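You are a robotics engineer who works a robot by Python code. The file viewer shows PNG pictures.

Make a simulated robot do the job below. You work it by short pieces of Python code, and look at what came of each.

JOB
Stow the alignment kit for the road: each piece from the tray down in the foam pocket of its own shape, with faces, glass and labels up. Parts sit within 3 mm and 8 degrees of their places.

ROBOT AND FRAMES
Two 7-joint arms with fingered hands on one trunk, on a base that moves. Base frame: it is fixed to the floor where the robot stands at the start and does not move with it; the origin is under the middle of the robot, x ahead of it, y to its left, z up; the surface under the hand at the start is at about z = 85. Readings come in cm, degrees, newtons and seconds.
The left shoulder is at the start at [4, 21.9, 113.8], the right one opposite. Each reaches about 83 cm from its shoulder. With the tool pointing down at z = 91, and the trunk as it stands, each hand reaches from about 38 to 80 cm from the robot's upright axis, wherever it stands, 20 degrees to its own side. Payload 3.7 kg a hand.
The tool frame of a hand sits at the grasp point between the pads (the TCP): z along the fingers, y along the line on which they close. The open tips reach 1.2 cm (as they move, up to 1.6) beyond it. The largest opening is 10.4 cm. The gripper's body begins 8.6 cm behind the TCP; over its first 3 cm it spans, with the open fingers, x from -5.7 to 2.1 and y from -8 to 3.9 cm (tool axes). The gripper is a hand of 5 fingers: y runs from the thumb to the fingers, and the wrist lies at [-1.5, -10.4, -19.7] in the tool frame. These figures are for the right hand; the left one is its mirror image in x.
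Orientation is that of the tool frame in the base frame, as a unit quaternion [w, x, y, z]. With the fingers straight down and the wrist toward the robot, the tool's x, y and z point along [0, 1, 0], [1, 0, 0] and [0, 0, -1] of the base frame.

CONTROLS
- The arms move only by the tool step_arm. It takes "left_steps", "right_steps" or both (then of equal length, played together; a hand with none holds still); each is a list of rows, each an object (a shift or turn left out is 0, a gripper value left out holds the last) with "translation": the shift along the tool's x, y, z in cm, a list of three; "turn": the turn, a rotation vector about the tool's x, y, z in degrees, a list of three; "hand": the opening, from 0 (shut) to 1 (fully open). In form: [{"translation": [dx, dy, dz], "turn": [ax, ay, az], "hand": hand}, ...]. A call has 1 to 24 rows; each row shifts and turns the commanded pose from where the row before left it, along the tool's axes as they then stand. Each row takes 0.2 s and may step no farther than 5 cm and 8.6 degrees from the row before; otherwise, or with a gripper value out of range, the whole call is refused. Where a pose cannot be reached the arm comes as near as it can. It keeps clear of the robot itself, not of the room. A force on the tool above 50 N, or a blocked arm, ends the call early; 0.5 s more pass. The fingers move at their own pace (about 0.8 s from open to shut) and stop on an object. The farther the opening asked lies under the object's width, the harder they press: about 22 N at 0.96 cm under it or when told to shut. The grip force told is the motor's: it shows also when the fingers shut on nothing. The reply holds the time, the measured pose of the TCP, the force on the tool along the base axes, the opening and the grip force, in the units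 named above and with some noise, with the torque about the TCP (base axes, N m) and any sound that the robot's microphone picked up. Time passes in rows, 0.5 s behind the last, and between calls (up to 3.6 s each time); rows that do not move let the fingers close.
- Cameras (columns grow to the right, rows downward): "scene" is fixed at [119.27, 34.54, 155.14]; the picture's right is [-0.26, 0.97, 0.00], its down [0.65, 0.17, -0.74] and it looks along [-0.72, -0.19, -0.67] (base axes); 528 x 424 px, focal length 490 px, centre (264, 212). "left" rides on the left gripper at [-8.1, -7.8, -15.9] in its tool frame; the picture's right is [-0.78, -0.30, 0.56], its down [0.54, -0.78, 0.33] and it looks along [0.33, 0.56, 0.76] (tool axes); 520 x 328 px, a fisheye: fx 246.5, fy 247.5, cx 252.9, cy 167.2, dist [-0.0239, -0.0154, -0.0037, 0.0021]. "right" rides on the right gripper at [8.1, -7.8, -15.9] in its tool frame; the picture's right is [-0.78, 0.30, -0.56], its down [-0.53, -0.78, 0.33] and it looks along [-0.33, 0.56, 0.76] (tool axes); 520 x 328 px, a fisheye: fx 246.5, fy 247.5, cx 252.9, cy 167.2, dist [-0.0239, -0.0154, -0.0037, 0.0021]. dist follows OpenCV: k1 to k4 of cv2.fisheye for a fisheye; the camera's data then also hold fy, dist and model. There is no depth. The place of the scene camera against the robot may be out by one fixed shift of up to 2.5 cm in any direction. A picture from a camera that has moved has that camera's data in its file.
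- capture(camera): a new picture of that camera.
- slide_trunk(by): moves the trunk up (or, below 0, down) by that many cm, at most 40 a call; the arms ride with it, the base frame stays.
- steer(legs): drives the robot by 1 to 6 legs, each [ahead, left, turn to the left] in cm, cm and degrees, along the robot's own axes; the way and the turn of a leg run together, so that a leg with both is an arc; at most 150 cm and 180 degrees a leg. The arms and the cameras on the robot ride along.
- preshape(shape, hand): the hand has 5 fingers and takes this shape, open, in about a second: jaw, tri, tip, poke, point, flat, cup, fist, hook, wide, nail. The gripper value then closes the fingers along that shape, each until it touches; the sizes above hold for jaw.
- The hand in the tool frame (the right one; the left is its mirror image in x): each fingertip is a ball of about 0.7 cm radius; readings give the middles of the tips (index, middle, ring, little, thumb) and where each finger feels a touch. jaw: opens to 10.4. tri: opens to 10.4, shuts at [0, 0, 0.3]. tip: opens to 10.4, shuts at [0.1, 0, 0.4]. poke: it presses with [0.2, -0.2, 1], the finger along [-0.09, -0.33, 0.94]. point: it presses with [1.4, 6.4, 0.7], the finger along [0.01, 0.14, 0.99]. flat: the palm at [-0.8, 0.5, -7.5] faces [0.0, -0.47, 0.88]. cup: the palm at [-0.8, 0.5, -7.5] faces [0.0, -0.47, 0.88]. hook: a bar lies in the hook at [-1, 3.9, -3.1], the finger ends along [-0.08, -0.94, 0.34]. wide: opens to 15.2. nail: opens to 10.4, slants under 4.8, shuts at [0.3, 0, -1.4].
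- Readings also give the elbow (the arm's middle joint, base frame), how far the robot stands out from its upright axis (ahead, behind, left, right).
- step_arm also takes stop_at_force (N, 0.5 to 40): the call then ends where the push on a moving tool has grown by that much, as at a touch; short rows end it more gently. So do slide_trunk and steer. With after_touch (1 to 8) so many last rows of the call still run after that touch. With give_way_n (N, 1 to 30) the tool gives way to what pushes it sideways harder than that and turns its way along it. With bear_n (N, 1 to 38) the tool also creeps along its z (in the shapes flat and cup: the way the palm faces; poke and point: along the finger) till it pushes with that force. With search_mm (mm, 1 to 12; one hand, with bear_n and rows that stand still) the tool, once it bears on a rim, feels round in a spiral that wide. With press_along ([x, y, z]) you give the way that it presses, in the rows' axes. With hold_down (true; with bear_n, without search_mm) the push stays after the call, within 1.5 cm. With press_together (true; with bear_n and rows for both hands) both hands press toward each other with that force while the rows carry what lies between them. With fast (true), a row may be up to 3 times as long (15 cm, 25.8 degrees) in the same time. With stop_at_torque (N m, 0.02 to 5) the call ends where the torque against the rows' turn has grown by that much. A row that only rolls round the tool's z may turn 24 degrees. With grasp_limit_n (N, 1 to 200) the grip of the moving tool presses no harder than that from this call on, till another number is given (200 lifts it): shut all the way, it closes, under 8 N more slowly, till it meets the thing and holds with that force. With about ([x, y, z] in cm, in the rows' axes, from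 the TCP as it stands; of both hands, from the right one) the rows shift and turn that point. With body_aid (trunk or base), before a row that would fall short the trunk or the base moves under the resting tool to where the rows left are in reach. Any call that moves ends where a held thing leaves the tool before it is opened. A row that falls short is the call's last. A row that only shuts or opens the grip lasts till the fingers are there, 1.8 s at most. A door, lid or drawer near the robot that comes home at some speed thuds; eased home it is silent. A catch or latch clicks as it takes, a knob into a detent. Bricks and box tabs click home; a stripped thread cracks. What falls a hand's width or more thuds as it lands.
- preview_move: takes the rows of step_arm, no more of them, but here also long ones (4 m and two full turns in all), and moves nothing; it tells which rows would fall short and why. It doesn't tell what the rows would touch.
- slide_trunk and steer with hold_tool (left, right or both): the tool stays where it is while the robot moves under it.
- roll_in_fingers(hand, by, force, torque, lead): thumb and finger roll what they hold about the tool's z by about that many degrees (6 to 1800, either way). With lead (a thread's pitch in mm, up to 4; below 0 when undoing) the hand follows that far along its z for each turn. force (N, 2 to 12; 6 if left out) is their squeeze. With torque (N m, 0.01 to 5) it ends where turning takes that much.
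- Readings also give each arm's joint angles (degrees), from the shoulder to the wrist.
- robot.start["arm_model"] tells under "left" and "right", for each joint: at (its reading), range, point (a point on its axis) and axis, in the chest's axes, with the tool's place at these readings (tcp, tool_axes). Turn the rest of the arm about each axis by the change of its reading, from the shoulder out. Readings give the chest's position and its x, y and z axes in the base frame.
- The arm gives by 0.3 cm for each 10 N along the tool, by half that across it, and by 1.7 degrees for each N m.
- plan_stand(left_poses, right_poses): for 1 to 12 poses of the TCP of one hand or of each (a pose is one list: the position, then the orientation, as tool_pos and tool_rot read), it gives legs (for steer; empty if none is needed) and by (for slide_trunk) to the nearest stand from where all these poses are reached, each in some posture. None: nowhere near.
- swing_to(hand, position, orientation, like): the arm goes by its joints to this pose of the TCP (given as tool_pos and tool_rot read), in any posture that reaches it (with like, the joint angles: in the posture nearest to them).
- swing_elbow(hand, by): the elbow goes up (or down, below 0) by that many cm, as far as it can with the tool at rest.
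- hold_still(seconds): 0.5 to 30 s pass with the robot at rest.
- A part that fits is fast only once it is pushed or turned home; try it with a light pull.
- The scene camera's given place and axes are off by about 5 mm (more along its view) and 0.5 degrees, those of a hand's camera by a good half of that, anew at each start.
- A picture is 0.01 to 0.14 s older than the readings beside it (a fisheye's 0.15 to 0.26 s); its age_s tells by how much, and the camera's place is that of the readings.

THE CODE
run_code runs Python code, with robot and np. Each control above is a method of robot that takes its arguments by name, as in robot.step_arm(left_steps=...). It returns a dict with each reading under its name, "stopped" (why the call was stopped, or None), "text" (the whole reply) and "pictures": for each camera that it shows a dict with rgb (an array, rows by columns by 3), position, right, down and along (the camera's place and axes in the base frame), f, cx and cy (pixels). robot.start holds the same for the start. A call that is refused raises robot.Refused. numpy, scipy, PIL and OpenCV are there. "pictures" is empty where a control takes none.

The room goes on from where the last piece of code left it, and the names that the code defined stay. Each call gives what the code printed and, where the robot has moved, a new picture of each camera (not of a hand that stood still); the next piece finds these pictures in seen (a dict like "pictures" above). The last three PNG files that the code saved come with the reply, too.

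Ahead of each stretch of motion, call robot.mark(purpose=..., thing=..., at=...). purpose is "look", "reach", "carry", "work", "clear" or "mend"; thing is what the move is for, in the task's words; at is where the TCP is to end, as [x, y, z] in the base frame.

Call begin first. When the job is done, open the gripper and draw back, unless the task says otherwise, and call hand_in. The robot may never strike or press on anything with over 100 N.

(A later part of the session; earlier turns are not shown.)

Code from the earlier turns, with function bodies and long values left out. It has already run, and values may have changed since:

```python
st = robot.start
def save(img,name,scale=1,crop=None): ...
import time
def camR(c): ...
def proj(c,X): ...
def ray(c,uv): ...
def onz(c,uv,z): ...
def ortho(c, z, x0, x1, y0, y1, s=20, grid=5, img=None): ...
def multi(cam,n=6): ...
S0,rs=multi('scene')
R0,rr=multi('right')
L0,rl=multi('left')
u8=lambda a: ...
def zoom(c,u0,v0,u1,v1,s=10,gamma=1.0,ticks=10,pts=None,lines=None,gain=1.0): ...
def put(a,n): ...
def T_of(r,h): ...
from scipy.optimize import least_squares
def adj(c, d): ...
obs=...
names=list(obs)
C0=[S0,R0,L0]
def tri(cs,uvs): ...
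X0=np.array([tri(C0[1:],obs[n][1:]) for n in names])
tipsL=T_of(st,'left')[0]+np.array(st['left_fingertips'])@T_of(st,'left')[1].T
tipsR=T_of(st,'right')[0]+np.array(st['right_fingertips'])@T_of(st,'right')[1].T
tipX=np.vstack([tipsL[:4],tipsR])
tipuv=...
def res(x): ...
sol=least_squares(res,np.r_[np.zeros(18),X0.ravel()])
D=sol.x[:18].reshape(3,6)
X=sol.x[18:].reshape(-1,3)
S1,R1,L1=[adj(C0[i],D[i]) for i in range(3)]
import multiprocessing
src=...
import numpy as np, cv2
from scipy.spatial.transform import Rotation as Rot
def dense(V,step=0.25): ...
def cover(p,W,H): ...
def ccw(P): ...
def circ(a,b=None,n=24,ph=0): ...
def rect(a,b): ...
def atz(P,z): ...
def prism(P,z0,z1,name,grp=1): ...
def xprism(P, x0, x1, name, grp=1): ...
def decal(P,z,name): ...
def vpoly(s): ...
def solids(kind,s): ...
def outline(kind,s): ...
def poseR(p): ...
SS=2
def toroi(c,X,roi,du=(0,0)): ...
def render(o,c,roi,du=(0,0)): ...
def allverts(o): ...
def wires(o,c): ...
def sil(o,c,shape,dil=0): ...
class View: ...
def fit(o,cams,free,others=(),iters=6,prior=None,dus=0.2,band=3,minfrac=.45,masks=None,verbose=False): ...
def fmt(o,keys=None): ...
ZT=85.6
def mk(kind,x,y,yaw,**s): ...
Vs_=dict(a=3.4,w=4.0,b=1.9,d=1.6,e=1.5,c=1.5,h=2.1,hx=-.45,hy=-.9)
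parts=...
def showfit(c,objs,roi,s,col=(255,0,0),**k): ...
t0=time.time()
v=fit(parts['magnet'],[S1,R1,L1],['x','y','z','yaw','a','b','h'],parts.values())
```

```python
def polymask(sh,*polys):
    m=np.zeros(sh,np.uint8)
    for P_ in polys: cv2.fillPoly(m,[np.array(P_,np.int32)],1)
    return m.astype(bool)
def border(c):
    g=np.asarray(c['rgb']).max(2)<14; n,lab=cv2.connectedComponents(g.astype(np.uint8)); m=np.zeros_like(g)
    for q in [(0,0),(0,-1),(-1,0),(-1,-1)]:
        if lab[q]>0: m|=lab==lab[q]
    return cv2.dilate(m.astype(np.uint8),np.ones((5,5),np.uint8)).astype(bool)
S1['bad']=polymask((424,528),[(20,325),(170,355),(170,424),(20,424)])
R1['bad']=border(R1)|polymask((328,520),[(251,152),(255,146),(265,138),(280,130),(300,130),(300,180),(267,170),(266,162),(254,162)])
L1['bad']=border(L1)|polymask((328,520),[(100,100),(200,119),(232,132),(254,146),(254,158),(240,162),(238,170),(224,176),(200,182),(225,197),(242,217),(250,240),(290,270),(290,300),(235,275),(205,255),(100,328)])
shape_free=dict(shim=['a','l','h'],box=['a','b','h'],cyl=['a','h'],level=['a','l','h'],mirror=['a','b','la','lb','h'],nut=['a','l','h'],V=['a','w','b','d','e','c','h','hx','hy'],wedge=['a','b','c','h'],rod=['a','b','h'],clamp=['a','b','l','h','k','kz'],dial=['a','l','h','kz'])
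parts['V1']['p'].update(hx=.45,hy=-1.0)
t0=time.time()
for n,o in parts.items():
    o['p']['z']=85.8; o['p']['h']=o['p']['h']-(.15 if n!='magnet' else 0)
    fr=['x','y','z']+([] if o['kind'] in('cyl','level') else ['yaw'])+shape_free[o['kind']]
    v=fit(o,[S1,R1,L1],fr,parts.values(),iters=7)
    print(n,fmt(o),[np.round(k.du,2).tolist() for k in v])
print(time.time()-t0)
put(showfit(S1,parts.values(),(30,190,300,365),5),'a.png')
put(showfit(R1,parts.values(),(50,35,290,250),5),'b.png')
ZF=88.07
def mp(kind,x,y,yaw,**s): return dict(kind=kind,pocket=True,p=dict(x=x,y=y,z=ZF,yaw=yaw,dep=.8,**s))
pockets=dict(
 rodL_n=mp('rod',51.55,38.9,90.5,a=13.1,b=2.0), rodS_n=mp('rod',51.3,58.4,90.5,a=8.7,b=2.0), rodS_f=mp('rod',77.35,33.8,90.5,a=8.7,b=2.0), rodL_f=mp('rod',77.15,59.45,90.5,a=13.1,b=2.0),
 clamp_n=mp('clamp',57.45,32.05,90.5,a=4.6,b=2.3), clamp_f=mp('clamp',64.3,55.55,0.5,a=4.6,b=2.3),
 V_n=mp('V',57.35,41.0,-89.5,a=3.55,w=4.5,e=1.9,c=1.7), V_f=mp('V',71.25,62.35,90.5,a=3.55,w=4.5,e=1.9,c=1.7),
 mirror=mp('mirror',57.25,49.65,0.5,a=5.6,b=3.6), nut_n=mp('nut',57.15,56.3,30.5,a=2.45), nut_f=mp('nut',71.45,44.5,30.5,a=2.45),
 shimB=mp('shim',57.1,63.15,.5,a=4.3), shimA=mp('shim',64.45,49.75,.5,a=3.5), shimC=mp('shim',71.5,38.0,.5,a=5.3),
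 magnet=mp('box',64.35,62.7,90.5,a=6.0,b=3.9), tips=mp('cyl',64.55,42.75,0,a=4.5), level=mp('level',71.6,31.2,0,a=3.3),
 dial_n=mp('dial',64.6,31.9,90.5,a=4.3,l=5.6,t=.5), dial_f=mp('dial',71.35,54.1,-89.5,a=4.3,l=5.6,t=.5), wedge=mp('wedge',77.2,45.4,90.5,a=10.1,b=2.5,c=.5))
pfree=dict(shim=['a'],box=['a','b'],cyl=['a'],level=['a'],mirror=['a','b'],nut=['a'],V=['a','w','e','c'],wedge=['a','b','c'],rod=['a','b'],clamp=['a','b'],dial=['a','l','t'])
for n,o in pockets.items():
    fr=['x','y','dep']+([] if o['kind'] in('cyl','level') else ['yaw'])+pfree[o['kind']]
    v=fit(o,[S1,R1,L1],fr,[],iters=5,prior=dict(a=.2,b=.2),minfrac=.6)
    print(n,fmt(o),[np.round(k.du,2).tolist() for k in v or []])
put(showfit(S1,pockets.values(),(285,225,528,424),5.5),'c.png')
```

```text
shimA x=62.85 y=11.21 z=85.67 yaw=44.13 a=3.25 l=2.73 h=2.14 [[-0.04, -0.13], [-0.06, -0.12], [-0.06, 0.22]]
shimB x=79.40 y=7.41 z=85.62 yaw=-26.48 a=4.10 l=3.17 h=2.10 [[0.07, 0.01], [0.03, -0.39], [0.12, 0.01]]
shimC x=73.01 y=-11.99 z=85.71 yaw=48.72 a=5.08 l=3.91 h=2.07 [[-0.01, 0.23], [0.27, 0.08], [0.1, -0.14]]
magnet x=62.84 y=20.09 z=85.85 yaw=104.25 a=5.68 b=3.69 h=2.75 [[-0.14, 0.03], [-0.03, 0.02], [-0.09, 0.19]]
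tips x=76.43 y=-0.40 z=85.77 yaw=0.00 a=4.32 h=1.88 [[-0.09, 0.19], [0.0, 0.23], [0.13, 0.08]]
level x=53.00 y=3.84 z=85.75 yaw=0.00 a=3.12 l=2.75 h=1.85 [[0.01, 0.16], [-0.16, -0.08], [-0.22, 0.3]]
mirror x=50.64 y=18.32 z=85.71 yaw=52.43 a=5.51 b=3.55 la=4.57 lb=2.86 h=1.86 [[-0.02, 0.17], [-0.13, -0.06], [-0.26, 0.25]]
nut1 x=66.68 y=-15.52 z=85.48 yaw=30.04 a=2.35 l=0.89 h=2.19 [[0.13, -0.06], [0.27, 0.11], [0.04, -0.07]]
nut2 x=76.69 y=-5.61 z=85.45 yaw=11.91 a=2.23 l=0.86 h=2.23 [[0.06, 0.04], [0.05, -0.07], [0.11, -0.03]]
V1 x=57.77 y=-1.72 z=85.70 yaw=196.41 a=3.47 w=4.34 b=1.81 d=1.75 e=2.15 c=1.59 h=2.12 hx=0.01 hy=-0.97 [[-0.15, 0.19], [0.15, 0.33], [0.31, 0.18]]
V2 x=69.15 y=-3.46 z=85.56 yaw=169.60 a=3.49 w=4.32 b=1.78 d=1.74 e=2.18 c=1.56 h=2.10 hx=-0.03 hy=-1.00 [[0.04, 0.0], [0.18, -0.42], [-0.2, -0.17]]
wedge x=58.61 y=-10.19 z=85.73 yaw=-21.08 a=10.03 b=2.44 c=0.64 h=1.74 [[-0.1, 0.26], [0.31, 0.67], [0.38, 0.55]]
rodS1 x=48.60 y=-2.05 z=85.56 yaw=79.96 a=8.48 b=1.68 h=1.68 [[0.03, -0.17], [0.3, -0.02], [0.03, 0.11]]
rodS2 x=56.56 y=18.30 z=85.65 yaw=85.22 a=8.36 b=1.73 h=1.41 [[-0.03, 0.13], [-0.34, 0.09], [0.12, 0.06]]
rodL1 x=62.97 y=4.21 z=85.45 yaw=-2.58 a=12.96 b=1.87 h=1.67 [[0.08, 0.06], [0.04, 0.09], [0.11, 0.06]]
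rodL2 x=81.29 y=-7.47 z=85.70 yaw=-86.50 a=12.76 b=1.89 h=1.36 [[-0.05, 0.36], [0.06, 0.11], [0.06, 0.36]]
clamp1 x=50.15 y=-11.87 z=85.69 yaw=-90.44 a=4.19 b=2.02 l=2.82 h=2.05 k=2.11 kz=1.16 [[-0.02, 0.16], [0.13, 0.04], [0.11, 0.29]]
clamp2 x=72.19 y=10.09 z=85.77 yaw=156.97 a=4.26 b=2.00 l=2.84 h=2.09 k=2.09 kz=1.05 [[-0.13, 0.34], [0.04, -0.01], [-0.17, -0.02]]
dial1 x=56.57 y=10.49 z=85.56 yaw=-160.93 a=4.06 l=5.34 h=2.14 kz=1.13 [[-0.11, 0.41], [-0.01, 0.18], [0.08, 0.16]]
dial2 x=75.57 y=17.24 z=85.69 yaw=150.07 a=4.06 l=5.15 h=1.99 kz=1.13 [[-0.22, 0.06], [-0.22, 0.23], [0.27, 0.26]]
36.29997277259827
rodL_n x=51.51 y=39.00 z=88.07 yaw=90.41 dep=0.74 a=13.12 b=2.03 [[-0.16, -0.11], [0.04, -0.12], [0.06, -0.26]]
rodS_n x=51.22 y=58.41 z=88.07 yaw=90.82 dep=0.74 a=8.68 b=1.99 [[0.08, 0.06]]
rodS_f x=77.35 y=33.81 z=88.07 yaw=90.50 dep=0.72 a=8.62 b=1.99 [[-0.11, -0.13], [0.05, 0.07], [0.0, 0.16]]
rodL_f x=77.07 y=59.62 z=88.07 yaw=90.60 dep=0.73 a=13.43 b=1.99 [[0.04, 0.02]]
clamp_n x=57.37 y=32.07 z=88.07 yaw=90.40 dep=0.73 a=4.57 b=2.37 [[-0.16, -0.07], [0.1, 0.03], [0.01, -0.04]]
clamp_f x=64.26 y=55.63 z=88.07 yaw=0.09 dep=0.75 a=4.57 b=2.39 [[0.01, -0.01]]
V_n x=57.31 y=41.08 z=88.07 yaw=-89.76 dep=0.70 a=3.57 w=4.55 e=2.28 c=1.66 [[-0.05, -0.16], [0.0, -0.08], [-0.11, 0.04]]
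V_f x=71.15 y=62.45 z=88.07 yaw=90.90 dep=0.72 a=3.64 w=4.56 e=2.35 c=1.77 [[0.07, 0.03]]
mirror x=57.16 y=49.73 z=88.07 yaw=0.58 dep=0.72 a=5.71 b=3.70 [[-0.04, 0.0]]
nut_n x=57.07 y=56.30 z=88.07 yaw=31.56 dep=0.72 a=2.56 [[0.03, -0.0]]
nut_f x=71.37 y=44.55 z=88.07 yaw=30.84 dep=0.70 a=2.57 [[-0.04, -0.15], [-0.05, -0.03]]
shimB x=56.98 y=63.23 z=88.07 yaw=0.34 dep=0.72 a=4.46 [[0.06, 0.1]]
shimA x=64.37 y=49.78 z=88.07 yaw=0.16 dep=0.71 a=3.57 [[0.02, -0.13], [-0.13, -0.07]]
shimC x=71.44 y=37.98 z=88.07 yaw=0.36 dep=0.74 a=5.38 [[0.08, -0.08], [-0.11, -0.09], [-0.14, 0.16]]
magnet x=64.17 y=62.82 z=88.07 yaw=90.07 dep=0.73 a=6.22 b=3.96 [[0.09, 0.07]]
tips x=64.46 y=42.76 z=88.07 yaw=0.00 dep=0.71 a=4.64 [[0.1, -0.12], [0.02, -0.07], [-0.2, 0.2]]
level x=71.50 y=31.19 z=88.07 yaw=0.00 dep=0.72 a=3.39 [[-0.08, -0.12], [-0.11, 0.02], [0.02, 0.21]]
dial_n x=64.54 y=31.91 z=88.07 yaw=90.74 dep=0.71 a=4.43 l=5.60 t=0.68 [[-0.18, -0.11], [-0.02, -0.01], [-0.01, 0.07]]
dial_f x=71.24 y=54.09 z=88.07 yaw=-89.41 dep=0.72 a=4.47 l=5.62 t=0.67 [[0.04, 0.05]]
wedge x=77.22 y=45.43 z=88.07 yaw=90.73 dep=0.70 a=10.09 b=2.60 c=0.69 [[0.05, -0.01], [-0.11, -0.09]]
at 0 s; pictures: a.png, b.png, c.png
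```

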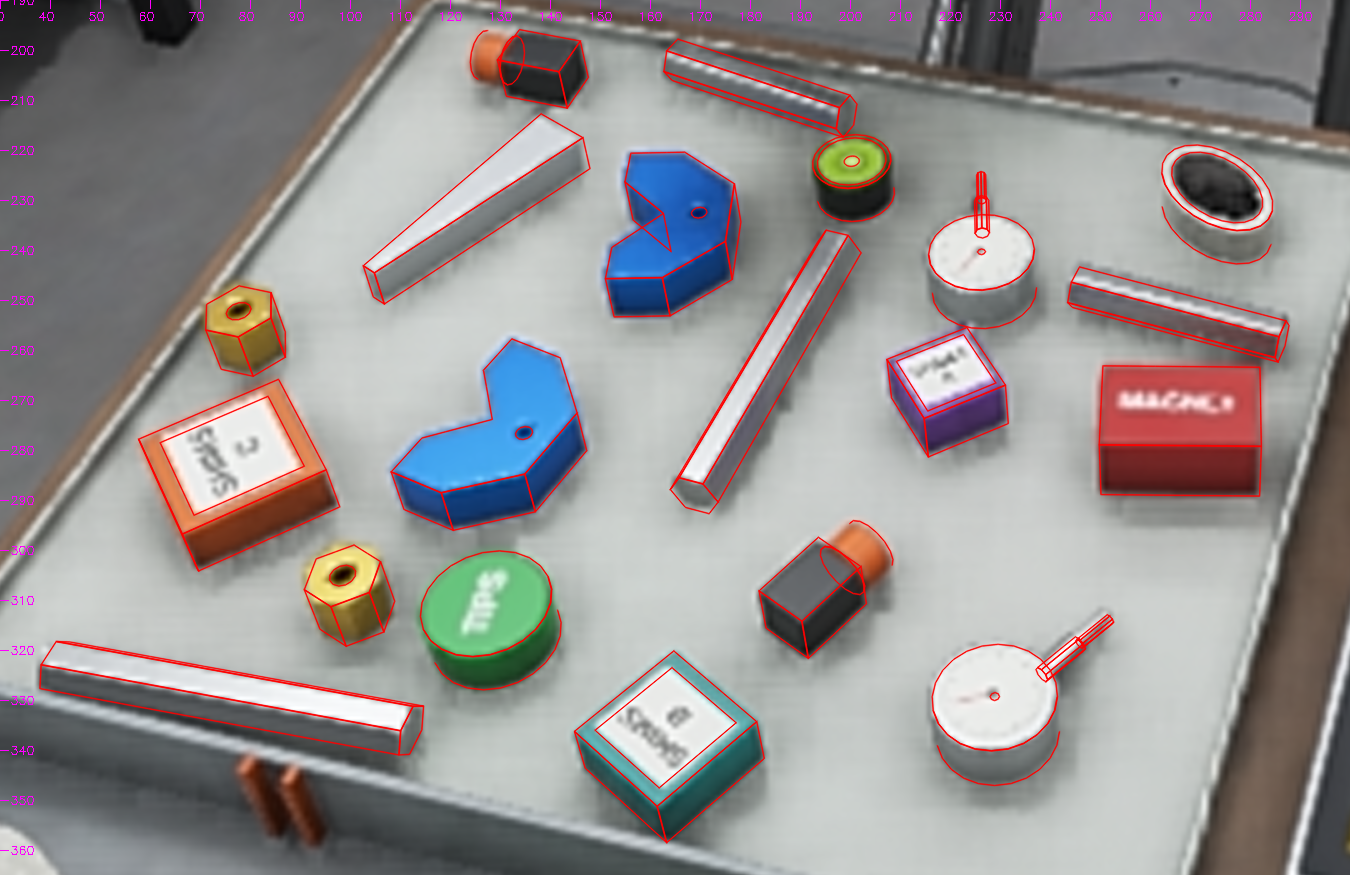

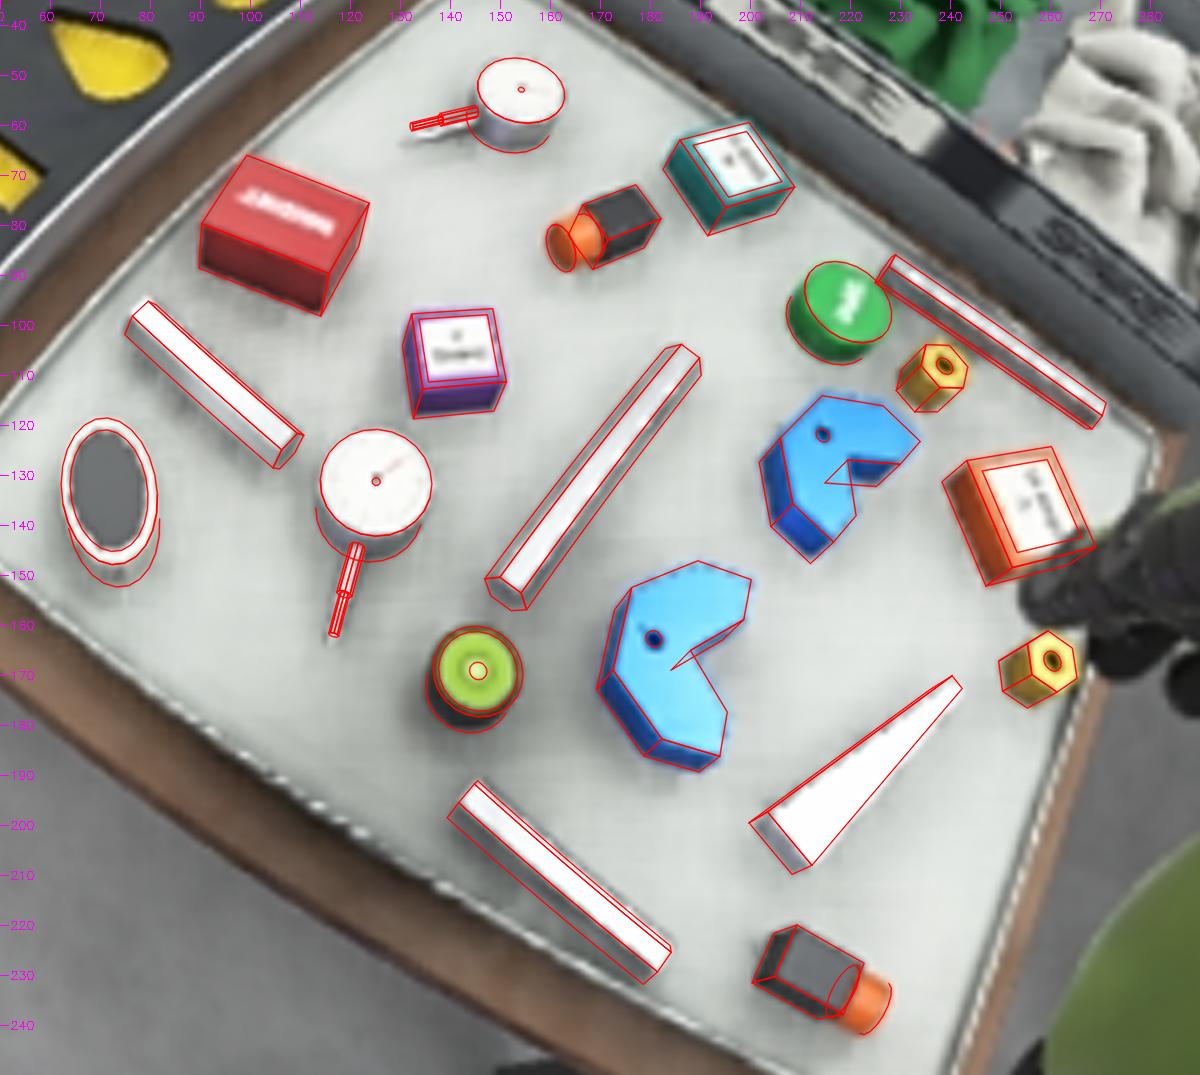

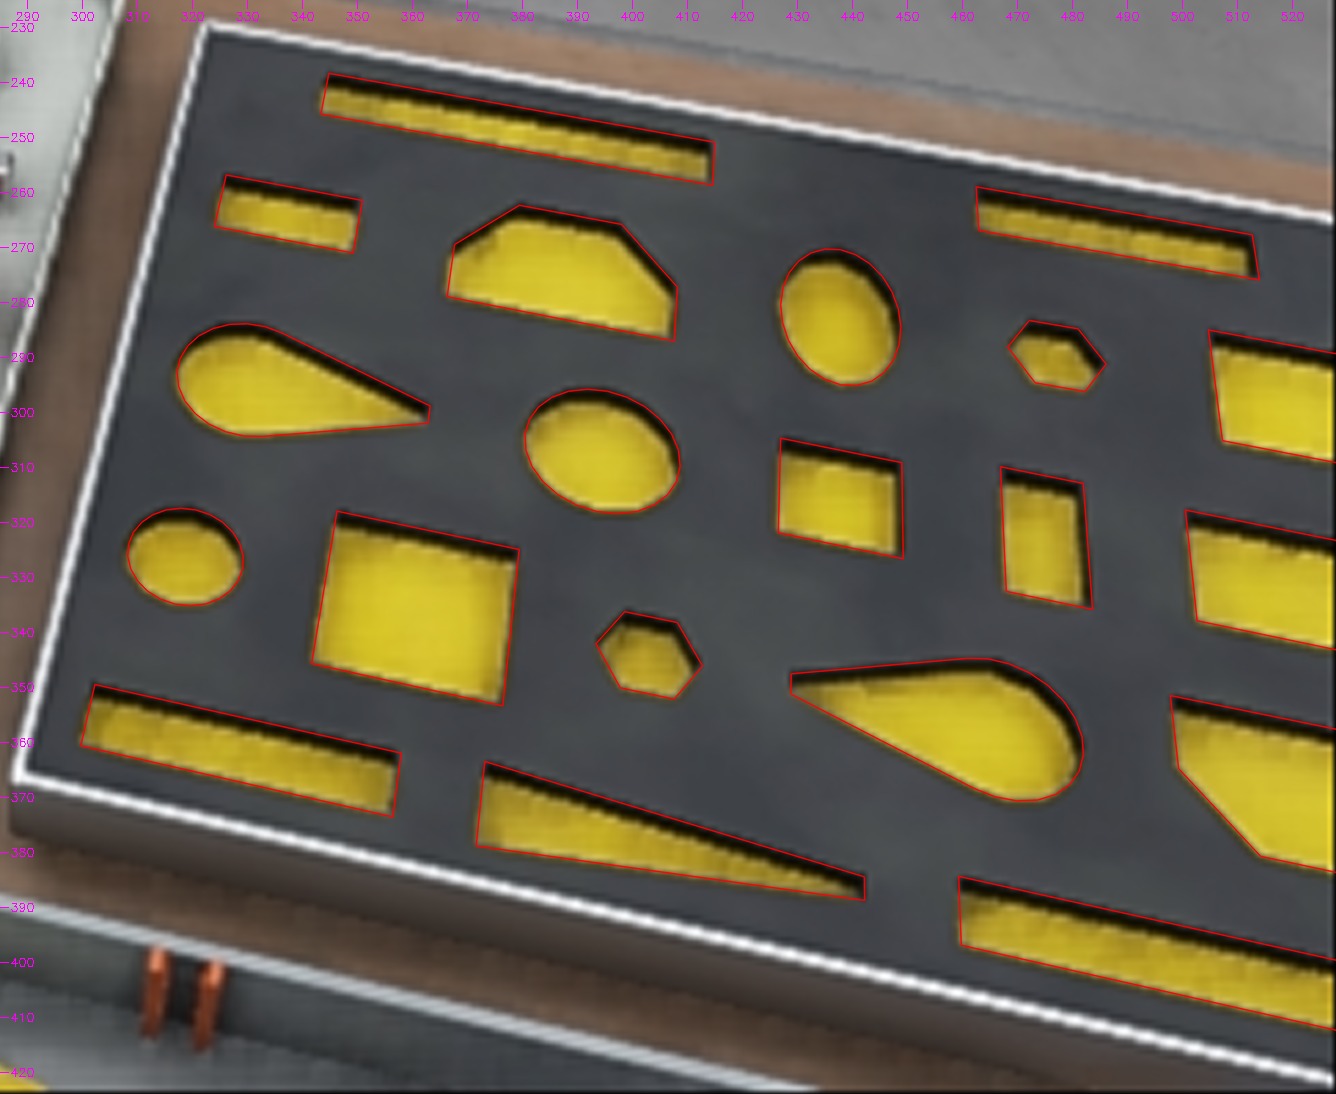

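```python
AM=st['arm_model']
def rodr(a,t):
    K=np.array([[0,-a[2],a[1]],[a[2],0,-a[0]],[-a[1],a[0],0]]); return np.eye(3)+np.sin(t)*K+(1-np.cos(t))*K@K
class Arm:
    def __init__(s,h):
        m=AM[h]; s.h=h; s.q0=np.array(m['at']); s.rng=np.array(m['range']); s.P=np.array(m['point']); s.A=np.array(m['axis']); s.A/=np.linalg.norm(s.A,axis=1)[:,None]
        s.tcp=np.array(m['tcp']); s.R=np.array(m['tool_axes']).T
    def fk(s,q,full=False):
        R=np.eye(3);t=np.zeros(3);Ps=[];As=[]
        for i in range(7):
            Ps.append(R@s.P[i]+t);As.append(R@s.A[i])
            Ri=rodr(s.A[i],np.radians(q[i]-s.q0[i])); t=t+R@(s.P[i]-Ri@s.P[i]); R=R@Ri
        p=R@s.tcp+t
        return (p,R@s.R,np.array(Ps),np.array(As)) if full else (p,R@s.R)
    def ik(s,p,R,q,iters=60,null=.0,mar=0):
        q=np.array(q,float); lo=s.rng[:,0]+mar; hi=s.rng[:,1]-mar; mid=s.rng.mean(1); half=(s.rng[:,1]-s.rng[:,0])/2
        for it in range(iters):
            pp,RR,Ps,As=s.fk(q,True); e=np.r_[p-pp,20*Rot.from_matrix(R@RR.T).as_rotvec()]
            J=np.vstack([np.cross(As,pp-Ps).T,20*As.T]); Jf=J.copy()
            for rep in range(3):
                Ji=Jf.T@np.linalg.inv(Jf@Jf.T+.5*np.eye(6)); dq=Ji@e
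                if null and it<iters-8:
                    g=-((q-mid)/half)**3*null; dq=dq+(np.eye(7)-Ji@Jf)@g
                bl=((q<=lo)&(dq<0))|((q>=hi)&(dq>0))
                if not (bl&(np.abs(Jf).sum(0)>0)).any(): break
                Jf[:,bl]=0
            dq=np.degrees(dq); dq*=min(1,15/np.abs(dq).max()); q=np.clip(q+dq,lo,hi)
            if np.linalg.norm(e)<.02 and (not null or it>=iters-8): break
        return q,np.linalg.norm(e)
AL,AR=Arm('left'),Arm('right')
def Rpsi(psi):
    c,s=np.cos(np.radians(psi)),np.sin(np.radians(psi)); return np.array([[-s,c,0],[c,s,0],[0,0,-1.]]).T
def quat(R): q=Rot.from_matrix(R).as_quat(); return [float(q[3]),float(q[0]),float(q[1]),float(q[2])]
print(Rpsi(0),quat(Rpsi(0)))
def psirange(A,p,q0,mar=3):
    # p in chest axes
    q,e=A.ik(p,Rpsi(np.degrees(np.arctan2(p[1]-A.P[1][1],p[0]-4))),q0,null=.1,mar=mar); c=np.degrees(np.arctan2(p[1]-A.P[1][1],p[0]-4))
    if e>.1: return None
    out=[]
    for sg in(-1,1):
        qq=q; a=c
        while abs(a-c)<200:
            q2,e=A.ik(p,Rpsi(a+sg*10),qq,iters=25,mar=mar)
            if e>.1: break
            qq=q2;a+=sg*10
        out.append(int(round(a)))
    return out
t0=time.time()
for dz in(-26,-34):
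  print('dz',dz)
  for x in(70,62,54,46,38,30):
    print(x,[psirange(AL,np.array([x,y,dz]),AL.q0) for y in(62,47,32,17,2,-13)])
print(time.time()-t0)
```

```text
[[-0.  1.  0.]
 [ 1.  0.  0.]
 [ 0.  0. -1.]] [0.0, 0.7071067811865475, 0.7071067811865475, 0.0]
dz -26
70 [None, None, None, None, None, None]
62 [None, [14, 24], None, None, None, None]
54 [[19, 69], [-33, 87], [-48, 52], None, None, None]
46 [[-46, 144], [-69, 131], [-116, 84], [-86, 4], None, None]
38 [[-70, 190], [-163, 137], [-183, 97], [-128, 12], None, None]
30 [[-133, 187], [-156, 134], None, None, None, None]
dz -34
70 [None, None, None, None, None, None]
62 [None, None, None, None, None, None]
54 [None, None, None, None, None, None]
46 [[-36, 144], [-39, 81], [-66, 34], None, None, None]
38 [[-60, 180], [-83, 147], [-113, 57], None, None, None]
30 [[-63, 187], [-156, 134], None, None, None, None]
4.992068529129028
at 0 s; pictures: none, as the robot has not moved
```

```python
rng=np.random.default_rng(0)
def sols(A,p,R,n=30,mar=3):
    out=[]
    for i in range(n):
        q,e=A.ik(p,R,rng.uniform(A.rng[:,0],A.rng[:,1]),iters=80,null=.15,mar=mar)
        if e<.1 and not any(np.abs(q-k).max()<25 for k in out): out.append(q)
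    return out
for q in sols(AL,np.array([55,22,-26]),Rpsi(0)): print(np.round(q),np.round(AL.fk(q,True)[2][3]))
print()
for q in sols(AR,np.array([55,-22,-26]),Rpsi(0)): print(np.round(q),np.round(AR.fk(q,True)[2][3]))
print(robot.preview_move(left_steps=[dict(translation=[-10,30,15])]))
print(robot.preview_move(right_steps=[dict(translation=[0,25,15])]))
```

```text
code10:28: RuntimeWarning: divide by zero encountered in scalar divide
  dq=np.degrees(dq); dq*=min(1,15/np.abs(dq).max()); q=np.clip(q+dq,lo,hi)
[-63. 142.  38. 103.  59. -38.  84.] [27. 40. 11.]
[  82.   51.  -91.  103. -129.   63. -119.] [25. 45. -3.]
[ 63.  48. -65. 103.  45. -73.  52.] [24. 44. -9.]
[ 36.  25. -21. 103.  23. -92.  24.] [ 23.  35. -22.]

[-63. 142.  38. 103.  59. -38.  84.] [ 28. -40.  11.]
[ 69.  50. -74. 103.  47. -70.  56.] [ 25. -45.  -7.]
[ -61.  144.   36.  103. -121.   36.  -94.] [ 28. -40.  11.]
[  85.   51.  -95.  103. -128.   62. -117.] [ 25. -45.  -2.]
[ 43.  36. -35. 103.  33. -86.  36.] [ 23. -40. -18.]
{'stopped': None, 'text': 'left hand would fall short: row 1 (row 1: joint 1, 2 at its end (1 is at the shoulder); short by 8.4 cm and 0.0 degrees; another posture of the arm reaches the last pose; with body_aid the robot looks for a place from which the rows are in reach)\nleft fingertips at the last pose, as now bent (base frame): [[79.9, 22.3, 94.8], [80.0, 24.0, 94.7], [80.1, 25.7, 95.1], [79.8, 27.2, 97.0], [68.2, 22.9, 94.9]]', 'left hand would fall short': 'row 1 (row 1: joint 1, 2 at its end (1 is at the shoulder); short by 8.4 cm and 0.0 degrees; another posture of the arm reaches the last pose; with body_aid the robot looks for a place from which the rows are in reach)', 'left fingertips at the last pose, as now bent (base frame)': [[79.9, 22.3, 94.8], [80.0, 24.0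, 94.7], [80.1, 25.7, 95.1], [79.8, 27.2, 97.0], [68.2, 22.9, 94.9]], 'pictures': {}}
{'stopped': None, 'text': 'every row is in reach\nright fingertips at the last pose, as now bent (base frame): [[75.9, -4.7, 94.9], [76.0, -6.4, 94.8], [76.0, -8.1, 95.2], [75.9, -9.6, 97.1], [64.2, -5.3, 95.0]]', 'every row is in reach': '', 'right fingertips at the last pose, as now bent (base frame)': [[75.9, -4.7, 94.9], [76.0, -6.4, 94.8], [76.0, -8.1, 95.2], [75.9, -9.6, 97.1], [64.2, -5.3, 95.0]], 'pictures': {}}
at 0 s; pictures: scene
```

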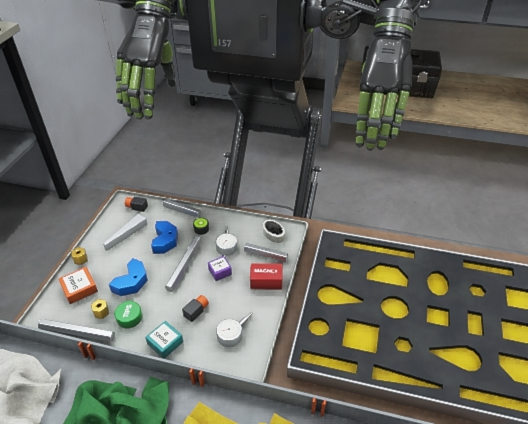

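```python
import warnings; warnings.filterwarnings('ignore')
qA=np.array([80,50,-88,103,50,-65,60.]); qB=np.array([85,51,-95,103,-128,62,-117.])
t0=time.time()
for nm,qs in(('A',qA),('B',qB)):
 for dz in((-20,-27,-34) if nm=='A' else (-27,)):
  print(nm,'dz',dz)
  for x in(70,62,54,46,38,30):
    print(x,[psirange(AL,np.array([x,y,dz]),qs) for y in(62,47,32,17,2,-13)])
print(time.time()-t0)
```

```text
A dz -20
70 [None, [11, 51], [-31, 69], [-44, 56], [-47, 23], None]
62 [[25, 65], [-36, 104], [-70, 110], [-95, 95], [-89, 71], [-71, 9]]
54 [[-21, 109], [-73, 147], [-128, 152], [-155, 145], [-142, 108], [-105, 35]]
46 [[-46, 144], [-139, 171], [-186, 134], [-206, 114], [-215, 115], [-150, 40]]
38 [[-80, 180], [-163, 147], [-183, 107], None, [-230, 110], [-186, 44]]
30 [[-103, 207], [-156, 164], None, None, None, [-213, 27]]
A dz -27
70 [None, [21, 41], [-31, 59], [-44, 56], [-37, 23], None]
62 [[25, 55], [-36, 94], [-70, 110], [-95, 95], [-89, 61], [-61, 9]]
54 [[-11, 109], [-73, 137], [-128, 162], [-165, 145], [-132, 108], [-105, 25]]
46 [[-46, 144], [-149, 171], [-186, 124], [-206, 94], [-225, 115], [-140, 40]]
38 [[-70, 190], [-163, 137], [-183, 107], [-208, 72], [-230, 70], [-186, 44]]
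30 [[-133, 187], [-156, 134], None, None, None, [-203, 27]]
A dz -34
70 [None, None, [-21, 59], [-34, 46], [-27, 13], None]
62 [None, [-26, 94], [-60, 100], [-85, 85], [-79, 61], [-51, -1]]
54 [[-11, 99], [-63, 137], [-118, 152], [-135, 145], [-122, 98], [-95, 25]]
46 [[-36, 144], [-129, 161], [-186, 124], [-206, 104], [-215, 95], [-140, 40]]
38 [[-60, 180], [-163, 147], [-183, 107], [-208, 82], [-230, 70], [-176, 44]]
30 [[-63, 187], [-156, 134], None, None, [-237, 43], [-203, 27]]
B dz -27
70 [None, [21, 41], [-1, 59], [-14, 56], [-17, 23], None]
62 [[35, 55], [14, 94], [-10, 110], [-25, 95], [-39, 61], [-41, 9]]
54 [[29, 109], [7, 137], [-18, 162], [-35, 165], [-52, 108], [-55, 25]]
46 [[24, 144], [1, 231], [-26, 214], [-46, 194], [-55, 175], [-70, 40]]
38 [[20, 190], [-3, 237], [-23, 217], [-48, 192], [-70, 170], [-76, 44]]
30 [[27, 257], [-106, 244], None, None, None, [-93, 27]]
16.89428210258484
at 0 s; pictures: none, as the robot has not moved
```

```python
put(zoom(R1,0,100,300,328,4,gamma=.7,ticks=20),'a.png')
put(zoom(L1,110,120,520,328,3.2,gamma=.7,ticks=20),'b.png')
put(np.vstack([zoom(R1,130,0,330,135,6,gamma=.7),zoom(L1,220,0,420,100,6,gamma=.7)]),'c.png')
```

```text
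at 0 s; pictures: a.png, b.png, c.png
```

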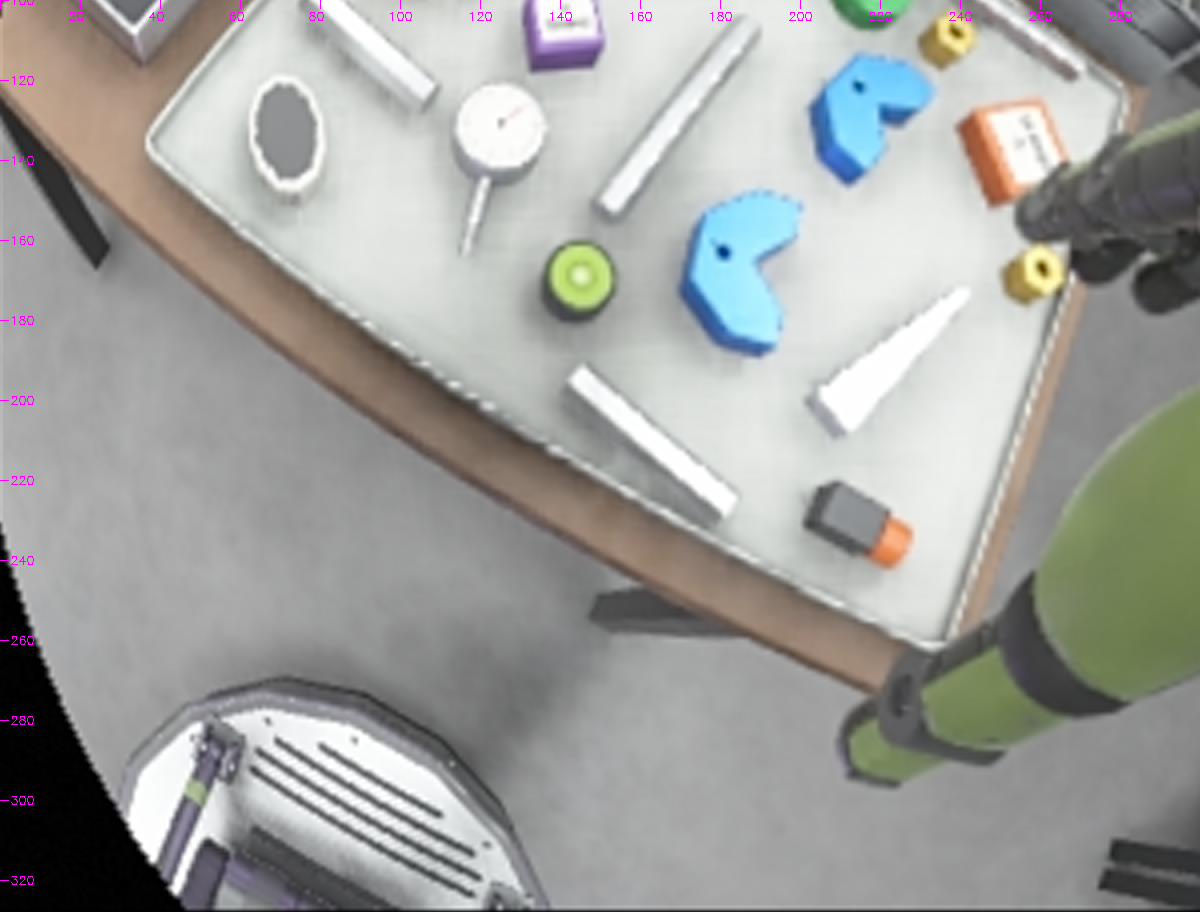

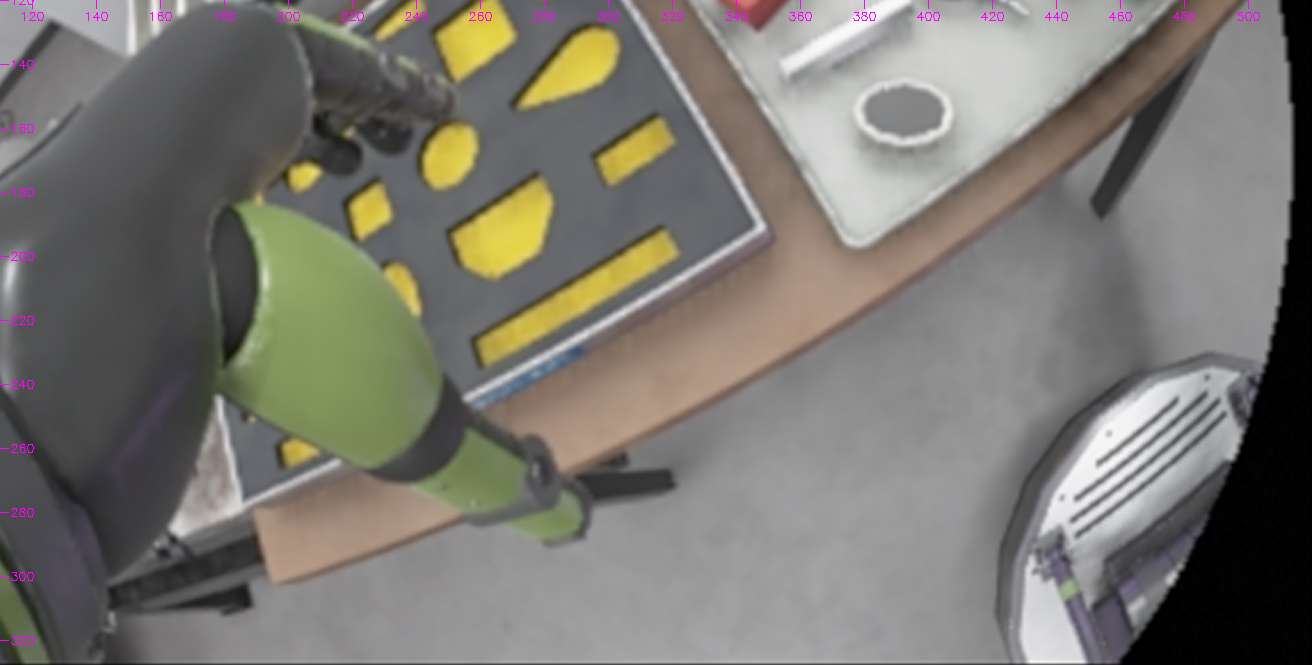

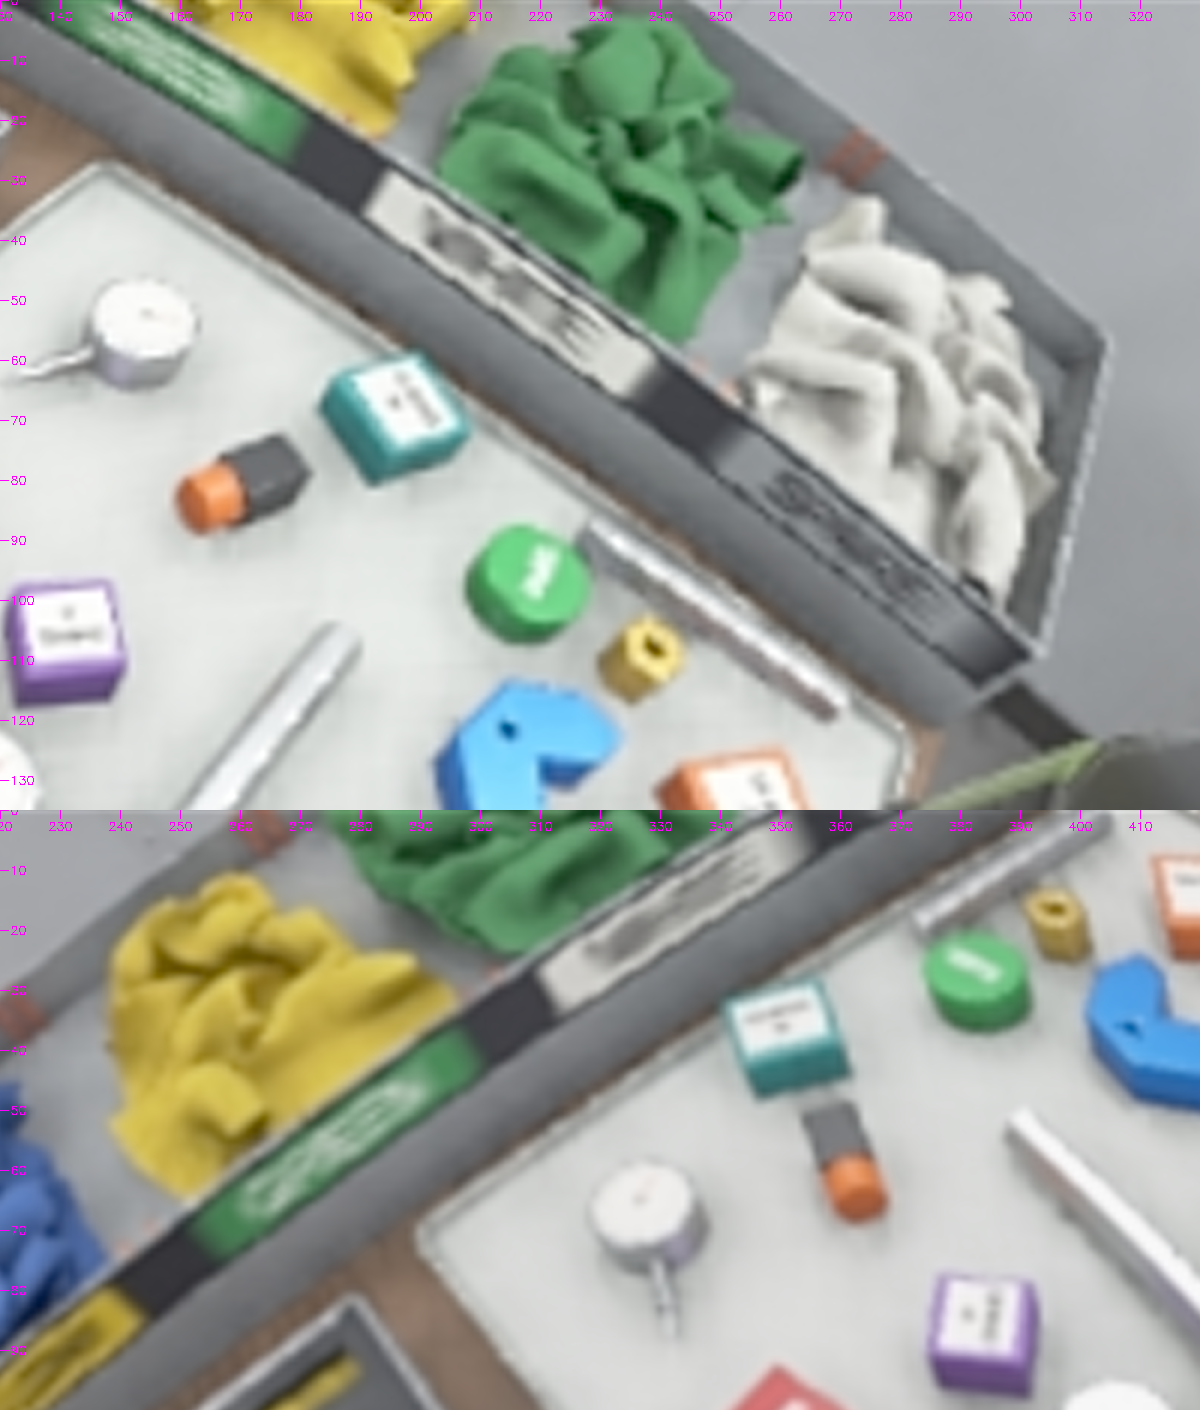

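```python
print('legs',onz(R1,[149,252],0),onz(L1,[453,186],0),onz(R1,[25,164],0),onz(L1,[320,270],0))
print('base front', onz(R1,[[70,270],[100,279],[120,298],[50,275]],20))
for nm,uv in dict(top=[(218,50),(270,85.5),(302,108)],lab=[(190,36),(236,66),(293,115)],bot=[(160,26.5),(270,110),(287,121)],rim=[(148,27.5),(180,49),(215,76),(275,118)]).items():
    for z in(85,86.5,90,93,96): print(nm,z,np.round(onz(R1,uv,z)[:,:2],1).tolist())
for z in(85,86.5,90,93,96): print('scene top',z,np.round(onz(S1,[(30,327.5),(150,356),(300,392.5)],z)[:,:2],1).tolist())
print('tray corners',tri([S1,R1],[(116,190.5),(236,262.5)]),tri([S1,R1,L1],[(307,222),(37,136.5),(377,197)]),tri([R1,L1],[(147.5,27),(289.5,71.5)]))
print('table corner',tri([S1,R1],[(116,187.5),(232,279)]), onz(L1,[196,302],85), onz(R1,[286,122],85))
```

```text
legs [ 4.99878148e+01 -1.60046096e+01 -1.42108547e-14] [ 4.95680750e+01 -1.64494984e+01  1.42108547e-14] [49.3774704  66.63538822  0.        ] [ 4.92321842e+01  6.57498136e+01 -1.42108547e-14]
base front [[22.9676527  14.20516953 20.        ]
 [26.84800716  1.17309397 20.        ]
 [23.61753677 -9.45782139 20.        ]
 [15.42167147 21.49800502 20.        ]]
top 85 [[93.0, 6.8], [94.5, -11.0], [96.3, -23.3]]
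top 86.5 [[90.9, 6.7], [92.5, -10.5], [94.1, -22.4]]
top 90 [[86.2, 6.4], [87.6, -9.3], [89.2, -20.1]]
top 93 [[82.2, 6.1], [83.5, -8.3], [84.9, -18.2]]
top 96 [[78.2, 5.8], [79.3, -7.3], [80.6, -16.3]]
lab 85 [[90.9, 15.3], [91.9, 0.2], [90.6, -21.0]]
lab 86.5 [[89.0, 14.9], [89.9, 0.3], [88.7, -20.1]]
lab 90 [[84.5, 13.8], [85.3, 0.5], [84.2, -18.1]]
lab 93 [[80.6, 12.9], [81.4, 0.7], [80.3, -16.3]]
lab 96 [[76.7, 12.0], [77.4, 0.9], [76.5, -14.6]]
bot 85 [[87.4, 23.3], [85.9, -13.8], [86.8, -19.7]]
bot 86.5 [[85.5, 22.5], [84.2, -13.2], [85.0, -18.9]]
bot 90 [[81.3, 20.8], [80.1, -11.8], [80.9, -16.9]]
bot 93 [[77.7, 19.3], [76.6, -10.6], [77.3, -15.3]]
bot 96 [[74.1, 17.8], [73.0, -9.3], [73.7, -13.6]]
rim 85 [[84.5, 25.2], [84.3, 14.4], [83.6, 3.0], [84.7, -16.0]]
rim 86.5 [[82.8, 24.4], [82.6, 14.0], [81.9, 3.0], [82.9, -15.3]]
rim 90 [[78.8, 22.5], [78.6, 13.0], [78.0, 3.0], [78.9, -13.7]]
rim 93 [[75.4, 20.9], [75.2, 12.2], [74.6, 3.0], [75.5, -12.3]]
rim 96 [[72.0, 19.3], [71.8, 11.3], [71.3, 3.0], [72.1, -10.9]]
scene top 85 [[82.2, -16.1], [82.0, 5.9], [81.8, 30.4]]
scene top 86.5 [[83.0, -15.0], [82.8, 6.5], [82.6, 30.5]]
scene top 90 [[84.8, -12.4], [84.6, 7.9], [84.4, 30.8]]
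scene top 93 [[86.4, -10.3], [86.1, 9.2], [86.0, 30.9]]
scene top 96 [[87.9, -8.1], [87.7, 10.4], [87.6, 31.1]]
tray corners [ 46.85207707 -18.26541722  86.13935393] [46.42266184 24.24228226 86.51801884] [83.06683691 24.76986618 86.13287549]
table corner [ 43.99120958 -19.9345149   84.23221847] [43.61673962 69.20665055 85.        ] [ 86.22418661 -19.48391108  85.        ]
at 0 s; pictures: none, as the robot has not moved
```

```python
for uv in[(250,75),(235,72),(275,80),(272,130)]:
    d=ray(S1,uv); t=-S1['position'][1]/d[1]; print('torso',uv,np.round(S1['position']+t*d,1))
print('other table foot',onz(S1,[63,197],0), 'its top corner',[np.round(onz(S1,[19,27],z)) for z in(75,90)], onz(R1,[[277,312],[276,320]],0))
# analytic-ish reach score: best joint margin over the elbow's swivel
def reach(p,psi,base,seed=qA):
    pc=np.array([p[0]-base[0],p[1]-base[1],p[2]-113.8]); R=Rpsi(psi)
    w=pc+R@(AL.R.T@(AL.P[5]-AL.tcp)); dist=np.linalg.norm(w-AL.P[1]); return dist,w
print(AL.R.T@(AL.P[5]-AL.tcp), np.linalg.norm(AL.P[3]-AL.P[1]),np.linalg.norm(AL.P[5]-AL.P[3]))
sym=dict(shim=90,box=180,cyl=10,level=10,mirror=180,nut=60,V=360,wedge=360,rod=180,clamp=180,dial=360)
phis=dict(shim=[0,90,180,270],box=[90,270,0,180],cyl=list(range(0,360,15)),level=list(range(0,360,15)),mirror=[90,270,0,180],nut=list(range(30,360,60)),V=[90,270,0,180],wedge=[90,270],rod=[90,270,0,180],clamp=[90,270],dial=[60,75,90,105,120,240,255,270,285,300])
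assign=dict(shimA=['shimA'],shimB=['shimB'],shimC=['shimC'],magnet=['magnet'],tips=['tips'],level=['level'],mirror=['mirror'],wedge=['wedge'],nut1=['nut_n','nut_f'],nut2=['nut_n','nut_f'],V1=['V_n','V_f'],V2=['V_n','V_f'],rodS1=['rodS_n','rodS_f'],rodS2=['rodS_n','rodS_f'],rodL1=['rodL_n','rodL_f'],rodL2=['rodL_n','rodL_f'],clamp1=['clamp_n','clamp_f'],clamp2=['clamp_n','clamp_f'],dial1=['dial_n','dial_f'],dial2=['dial_n','dial_f'])
wrap=lambda a:(a+180)%360-180
for base in[(18,1),(20,2)]:
  print('BASE',base)
  for n,o in parts.items():
    if o['kind'] in('cyl','level','nut','dial'): continue
    p=o['p']; s=''
    for ph in phis[o['kind']]:
        ps=wrap(p['yaw']+ph); d,w=reach([p['x'],p['y'],88],ps,base); s+=' ph%d:%d(%d)'%(ph,ps,d)
    print(n,s)
  for n,o in pockets.items():
    if o['kind'] in('cyl','level','nut'): continue
    p=o['p']; print('  pk',n,' '.join('%d(%d)'%(ps,reach([p['x'],p['y'],90],ps,base)[0]) for ps in(-90,0,90,180)))
```

```text
torso (250, 75) [ 3.7  0.  94.9]
torso (235, 72) [ 15.9   0.  101.6]
torso (275, 80) [-24.    0.   79.6]
torso (272, 130) [-20.7   0.   62.7]
other table foot [ -31.35449319 -107.31809114    0.        ] its top corner [array([ -51., -116.,   75.]), array([-19., -88.,  90.])] [[ 4.61506761e+01 -1.04077099e+02  0.00000000e+00]
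 [ 4.06678252e+01 -1.05327897e+02  1.42108547e-14]]
[  1.503209 -10.443073 -19.72251 ] 31.78059313480477 29.350373081104095
BASE (18, 1)
shimA  ph0:44(37) ph90:134(51) ph180:-135(50) ph270:-45(35)
shimB  ph0:-26(50) ph90:63(57) ph180:153(69) ph270:-116(64)
shimC  ph0:48(60) ph90:138(72) ph180:-131(65) ph270:-41(52)
magnet  ph90:-165(51) ph270:14(31) ph0:104(44) ph180:-75(41)
mirror  ph90:142(38) ph270:-37(22) ph0:52(25) ph180:-127(36)
V1  ph90:-73(37) ph270:106(51) ph0:-163(52) ph180:16(36)
V2  ph90:-100(53) ph270:79(57) ph0:169(64) ph180:-10(44)
wedge  ph90:68(53) ph270:-111(48)
rodS1  ph90:169(46) ph270:-10(27) ph0:79(42) ph180:-100(34)
rodS2  ph90:175(45) ph270:-4(25) ph0:85(36) ph180:-94(38)
rodL1  ph90:87(49) ph270:-92(44) ph0:-2(35) ph180:177(55)
rodL2  ph90:3(57) ph270:-176(76) ph0:-86(63) ph180:93(71)
clamp1  ph90:0(38) ph270:179(53)
clamp2  ph90:-113(56) ph270:66(50)
  pk rodL_n -90(41) 0(26) 90(29) 180(42)
  pk rodS_n -90(55) 0(41) 90(37) 180(52)
  pk rodS_f -90(61) 0(46) 90(54) 180(66)
  pk rodL_f -90(73) 0(59) 90(60) 180(74)
  pk clamp_n -90(42) 0(27) 90(34) 180(46)
  pk clamp_f -90(61) 0(47) 90(46) 180(61)
  pk V_n -90(47) 0(32) 90(35) 180(49)
  pk V_f -90(71) 0(56) 90(56) 180(71)
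  pk mirror -90(52) 0(38) 90(37) 180(52)
  pk shimB -90(62) 0(48) 90(45) 180(60)
  pk shimA -90(57) 0(43) 90(44) 180(58)
  pk shimC -90(57) 0(42) 90(48) 180(61)
  pk magnet -90(66) 0(52) 90(50) 180(65)
  pk dial_n -90(48) 0(34) 90(41) 180(53)
  pk dial_f -90(65) 0(51) 90(52) 180(66)
  pk wedge -90(65) 0(51) 90(55) 180(69)
BASE (20, 2)
shimA  ph0:44(36) ph90:134(50) ph180:-135(48) ph270:-45(33)
shimB  ph0:-26(48) ph90:63(55) ph180:153(68) ph270:-116(62)
shimC  ph0:48(59) ph90:138(71) ph180:-131(64) ph270:-41(50)
magnet  ph90:-165(49) ph270:14(29) ph0:104(42) ph180:-75(38)
mirror  ph90:142(37) ph270:-37(20) ph0:52(23) ph180:-127(34)
V1  ph90:-73(36) ph270:106(50) ph0:-163(50) ph180:16(36)
V2  ph90:-100(52) ph270:79(56) ph0:169(63) ph180:-10(43)
wedge  ph90:68(52) ph270:-111(47)
rodS1  ph90:169(45) ph270:-10(27) ph0:79(42) ph180:-100(32)
rodS2  ph90:175(44) ph270:-4(23) ph0:85(34) ph180:-94(35)
rodL1  ph90:87(48) ph270:-92(42) ph0:-2(34) ph180:177(54)
rodL2  ph90:3(56) ph270:-176(75) ph0:-86(62) ph180:93(70)
clamp1  ph90:0(38) ph270:179(52)
clamp2  ph90:-113(54) ph270:66(48)
  pk rodL_n -90(39) 0(24) 90(26) 180(40)
  pk rodS_n -90(53) 0(40) 90(35) 180(50)
  pk rodS_f -90(58) 0(44) 90(52) 180(64)
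  pk rodL_f -90(71) 0(56) 90(57) 180(72)
  pk clamp_n -90(39) 0(25) 90(32) 180(44)
  pk clamp_f -90(59) 0(45) 90(44) 180(59)
  pk V_n -90(44) 0(30) 90(32) 180(46)
  pk V_f -90(69) 0(54) 90(53) 180(68)
  pk mirror -90(50) 0(35) 90(35) 180(50)
  pk shimB -90(60) 0(47) 90(43) 180(57)
  pk shimA -90(55) 0(40) 90(42) 180(56)
  pk shimC -90(55) 0(40) 90(46) 180(59)
  pk magnet -90(64) 0(50) 90(48) 180(63)
  pk dial_n -90(46) 0(32) 90(39) 180(51)
  pk dial_f -90(63) 0(48) 90(50) 180(64)
  pk wedge -90(63) 0(48) 90(53) 180(67)
at 0 s; pictures: none, as the robot has not moved
```

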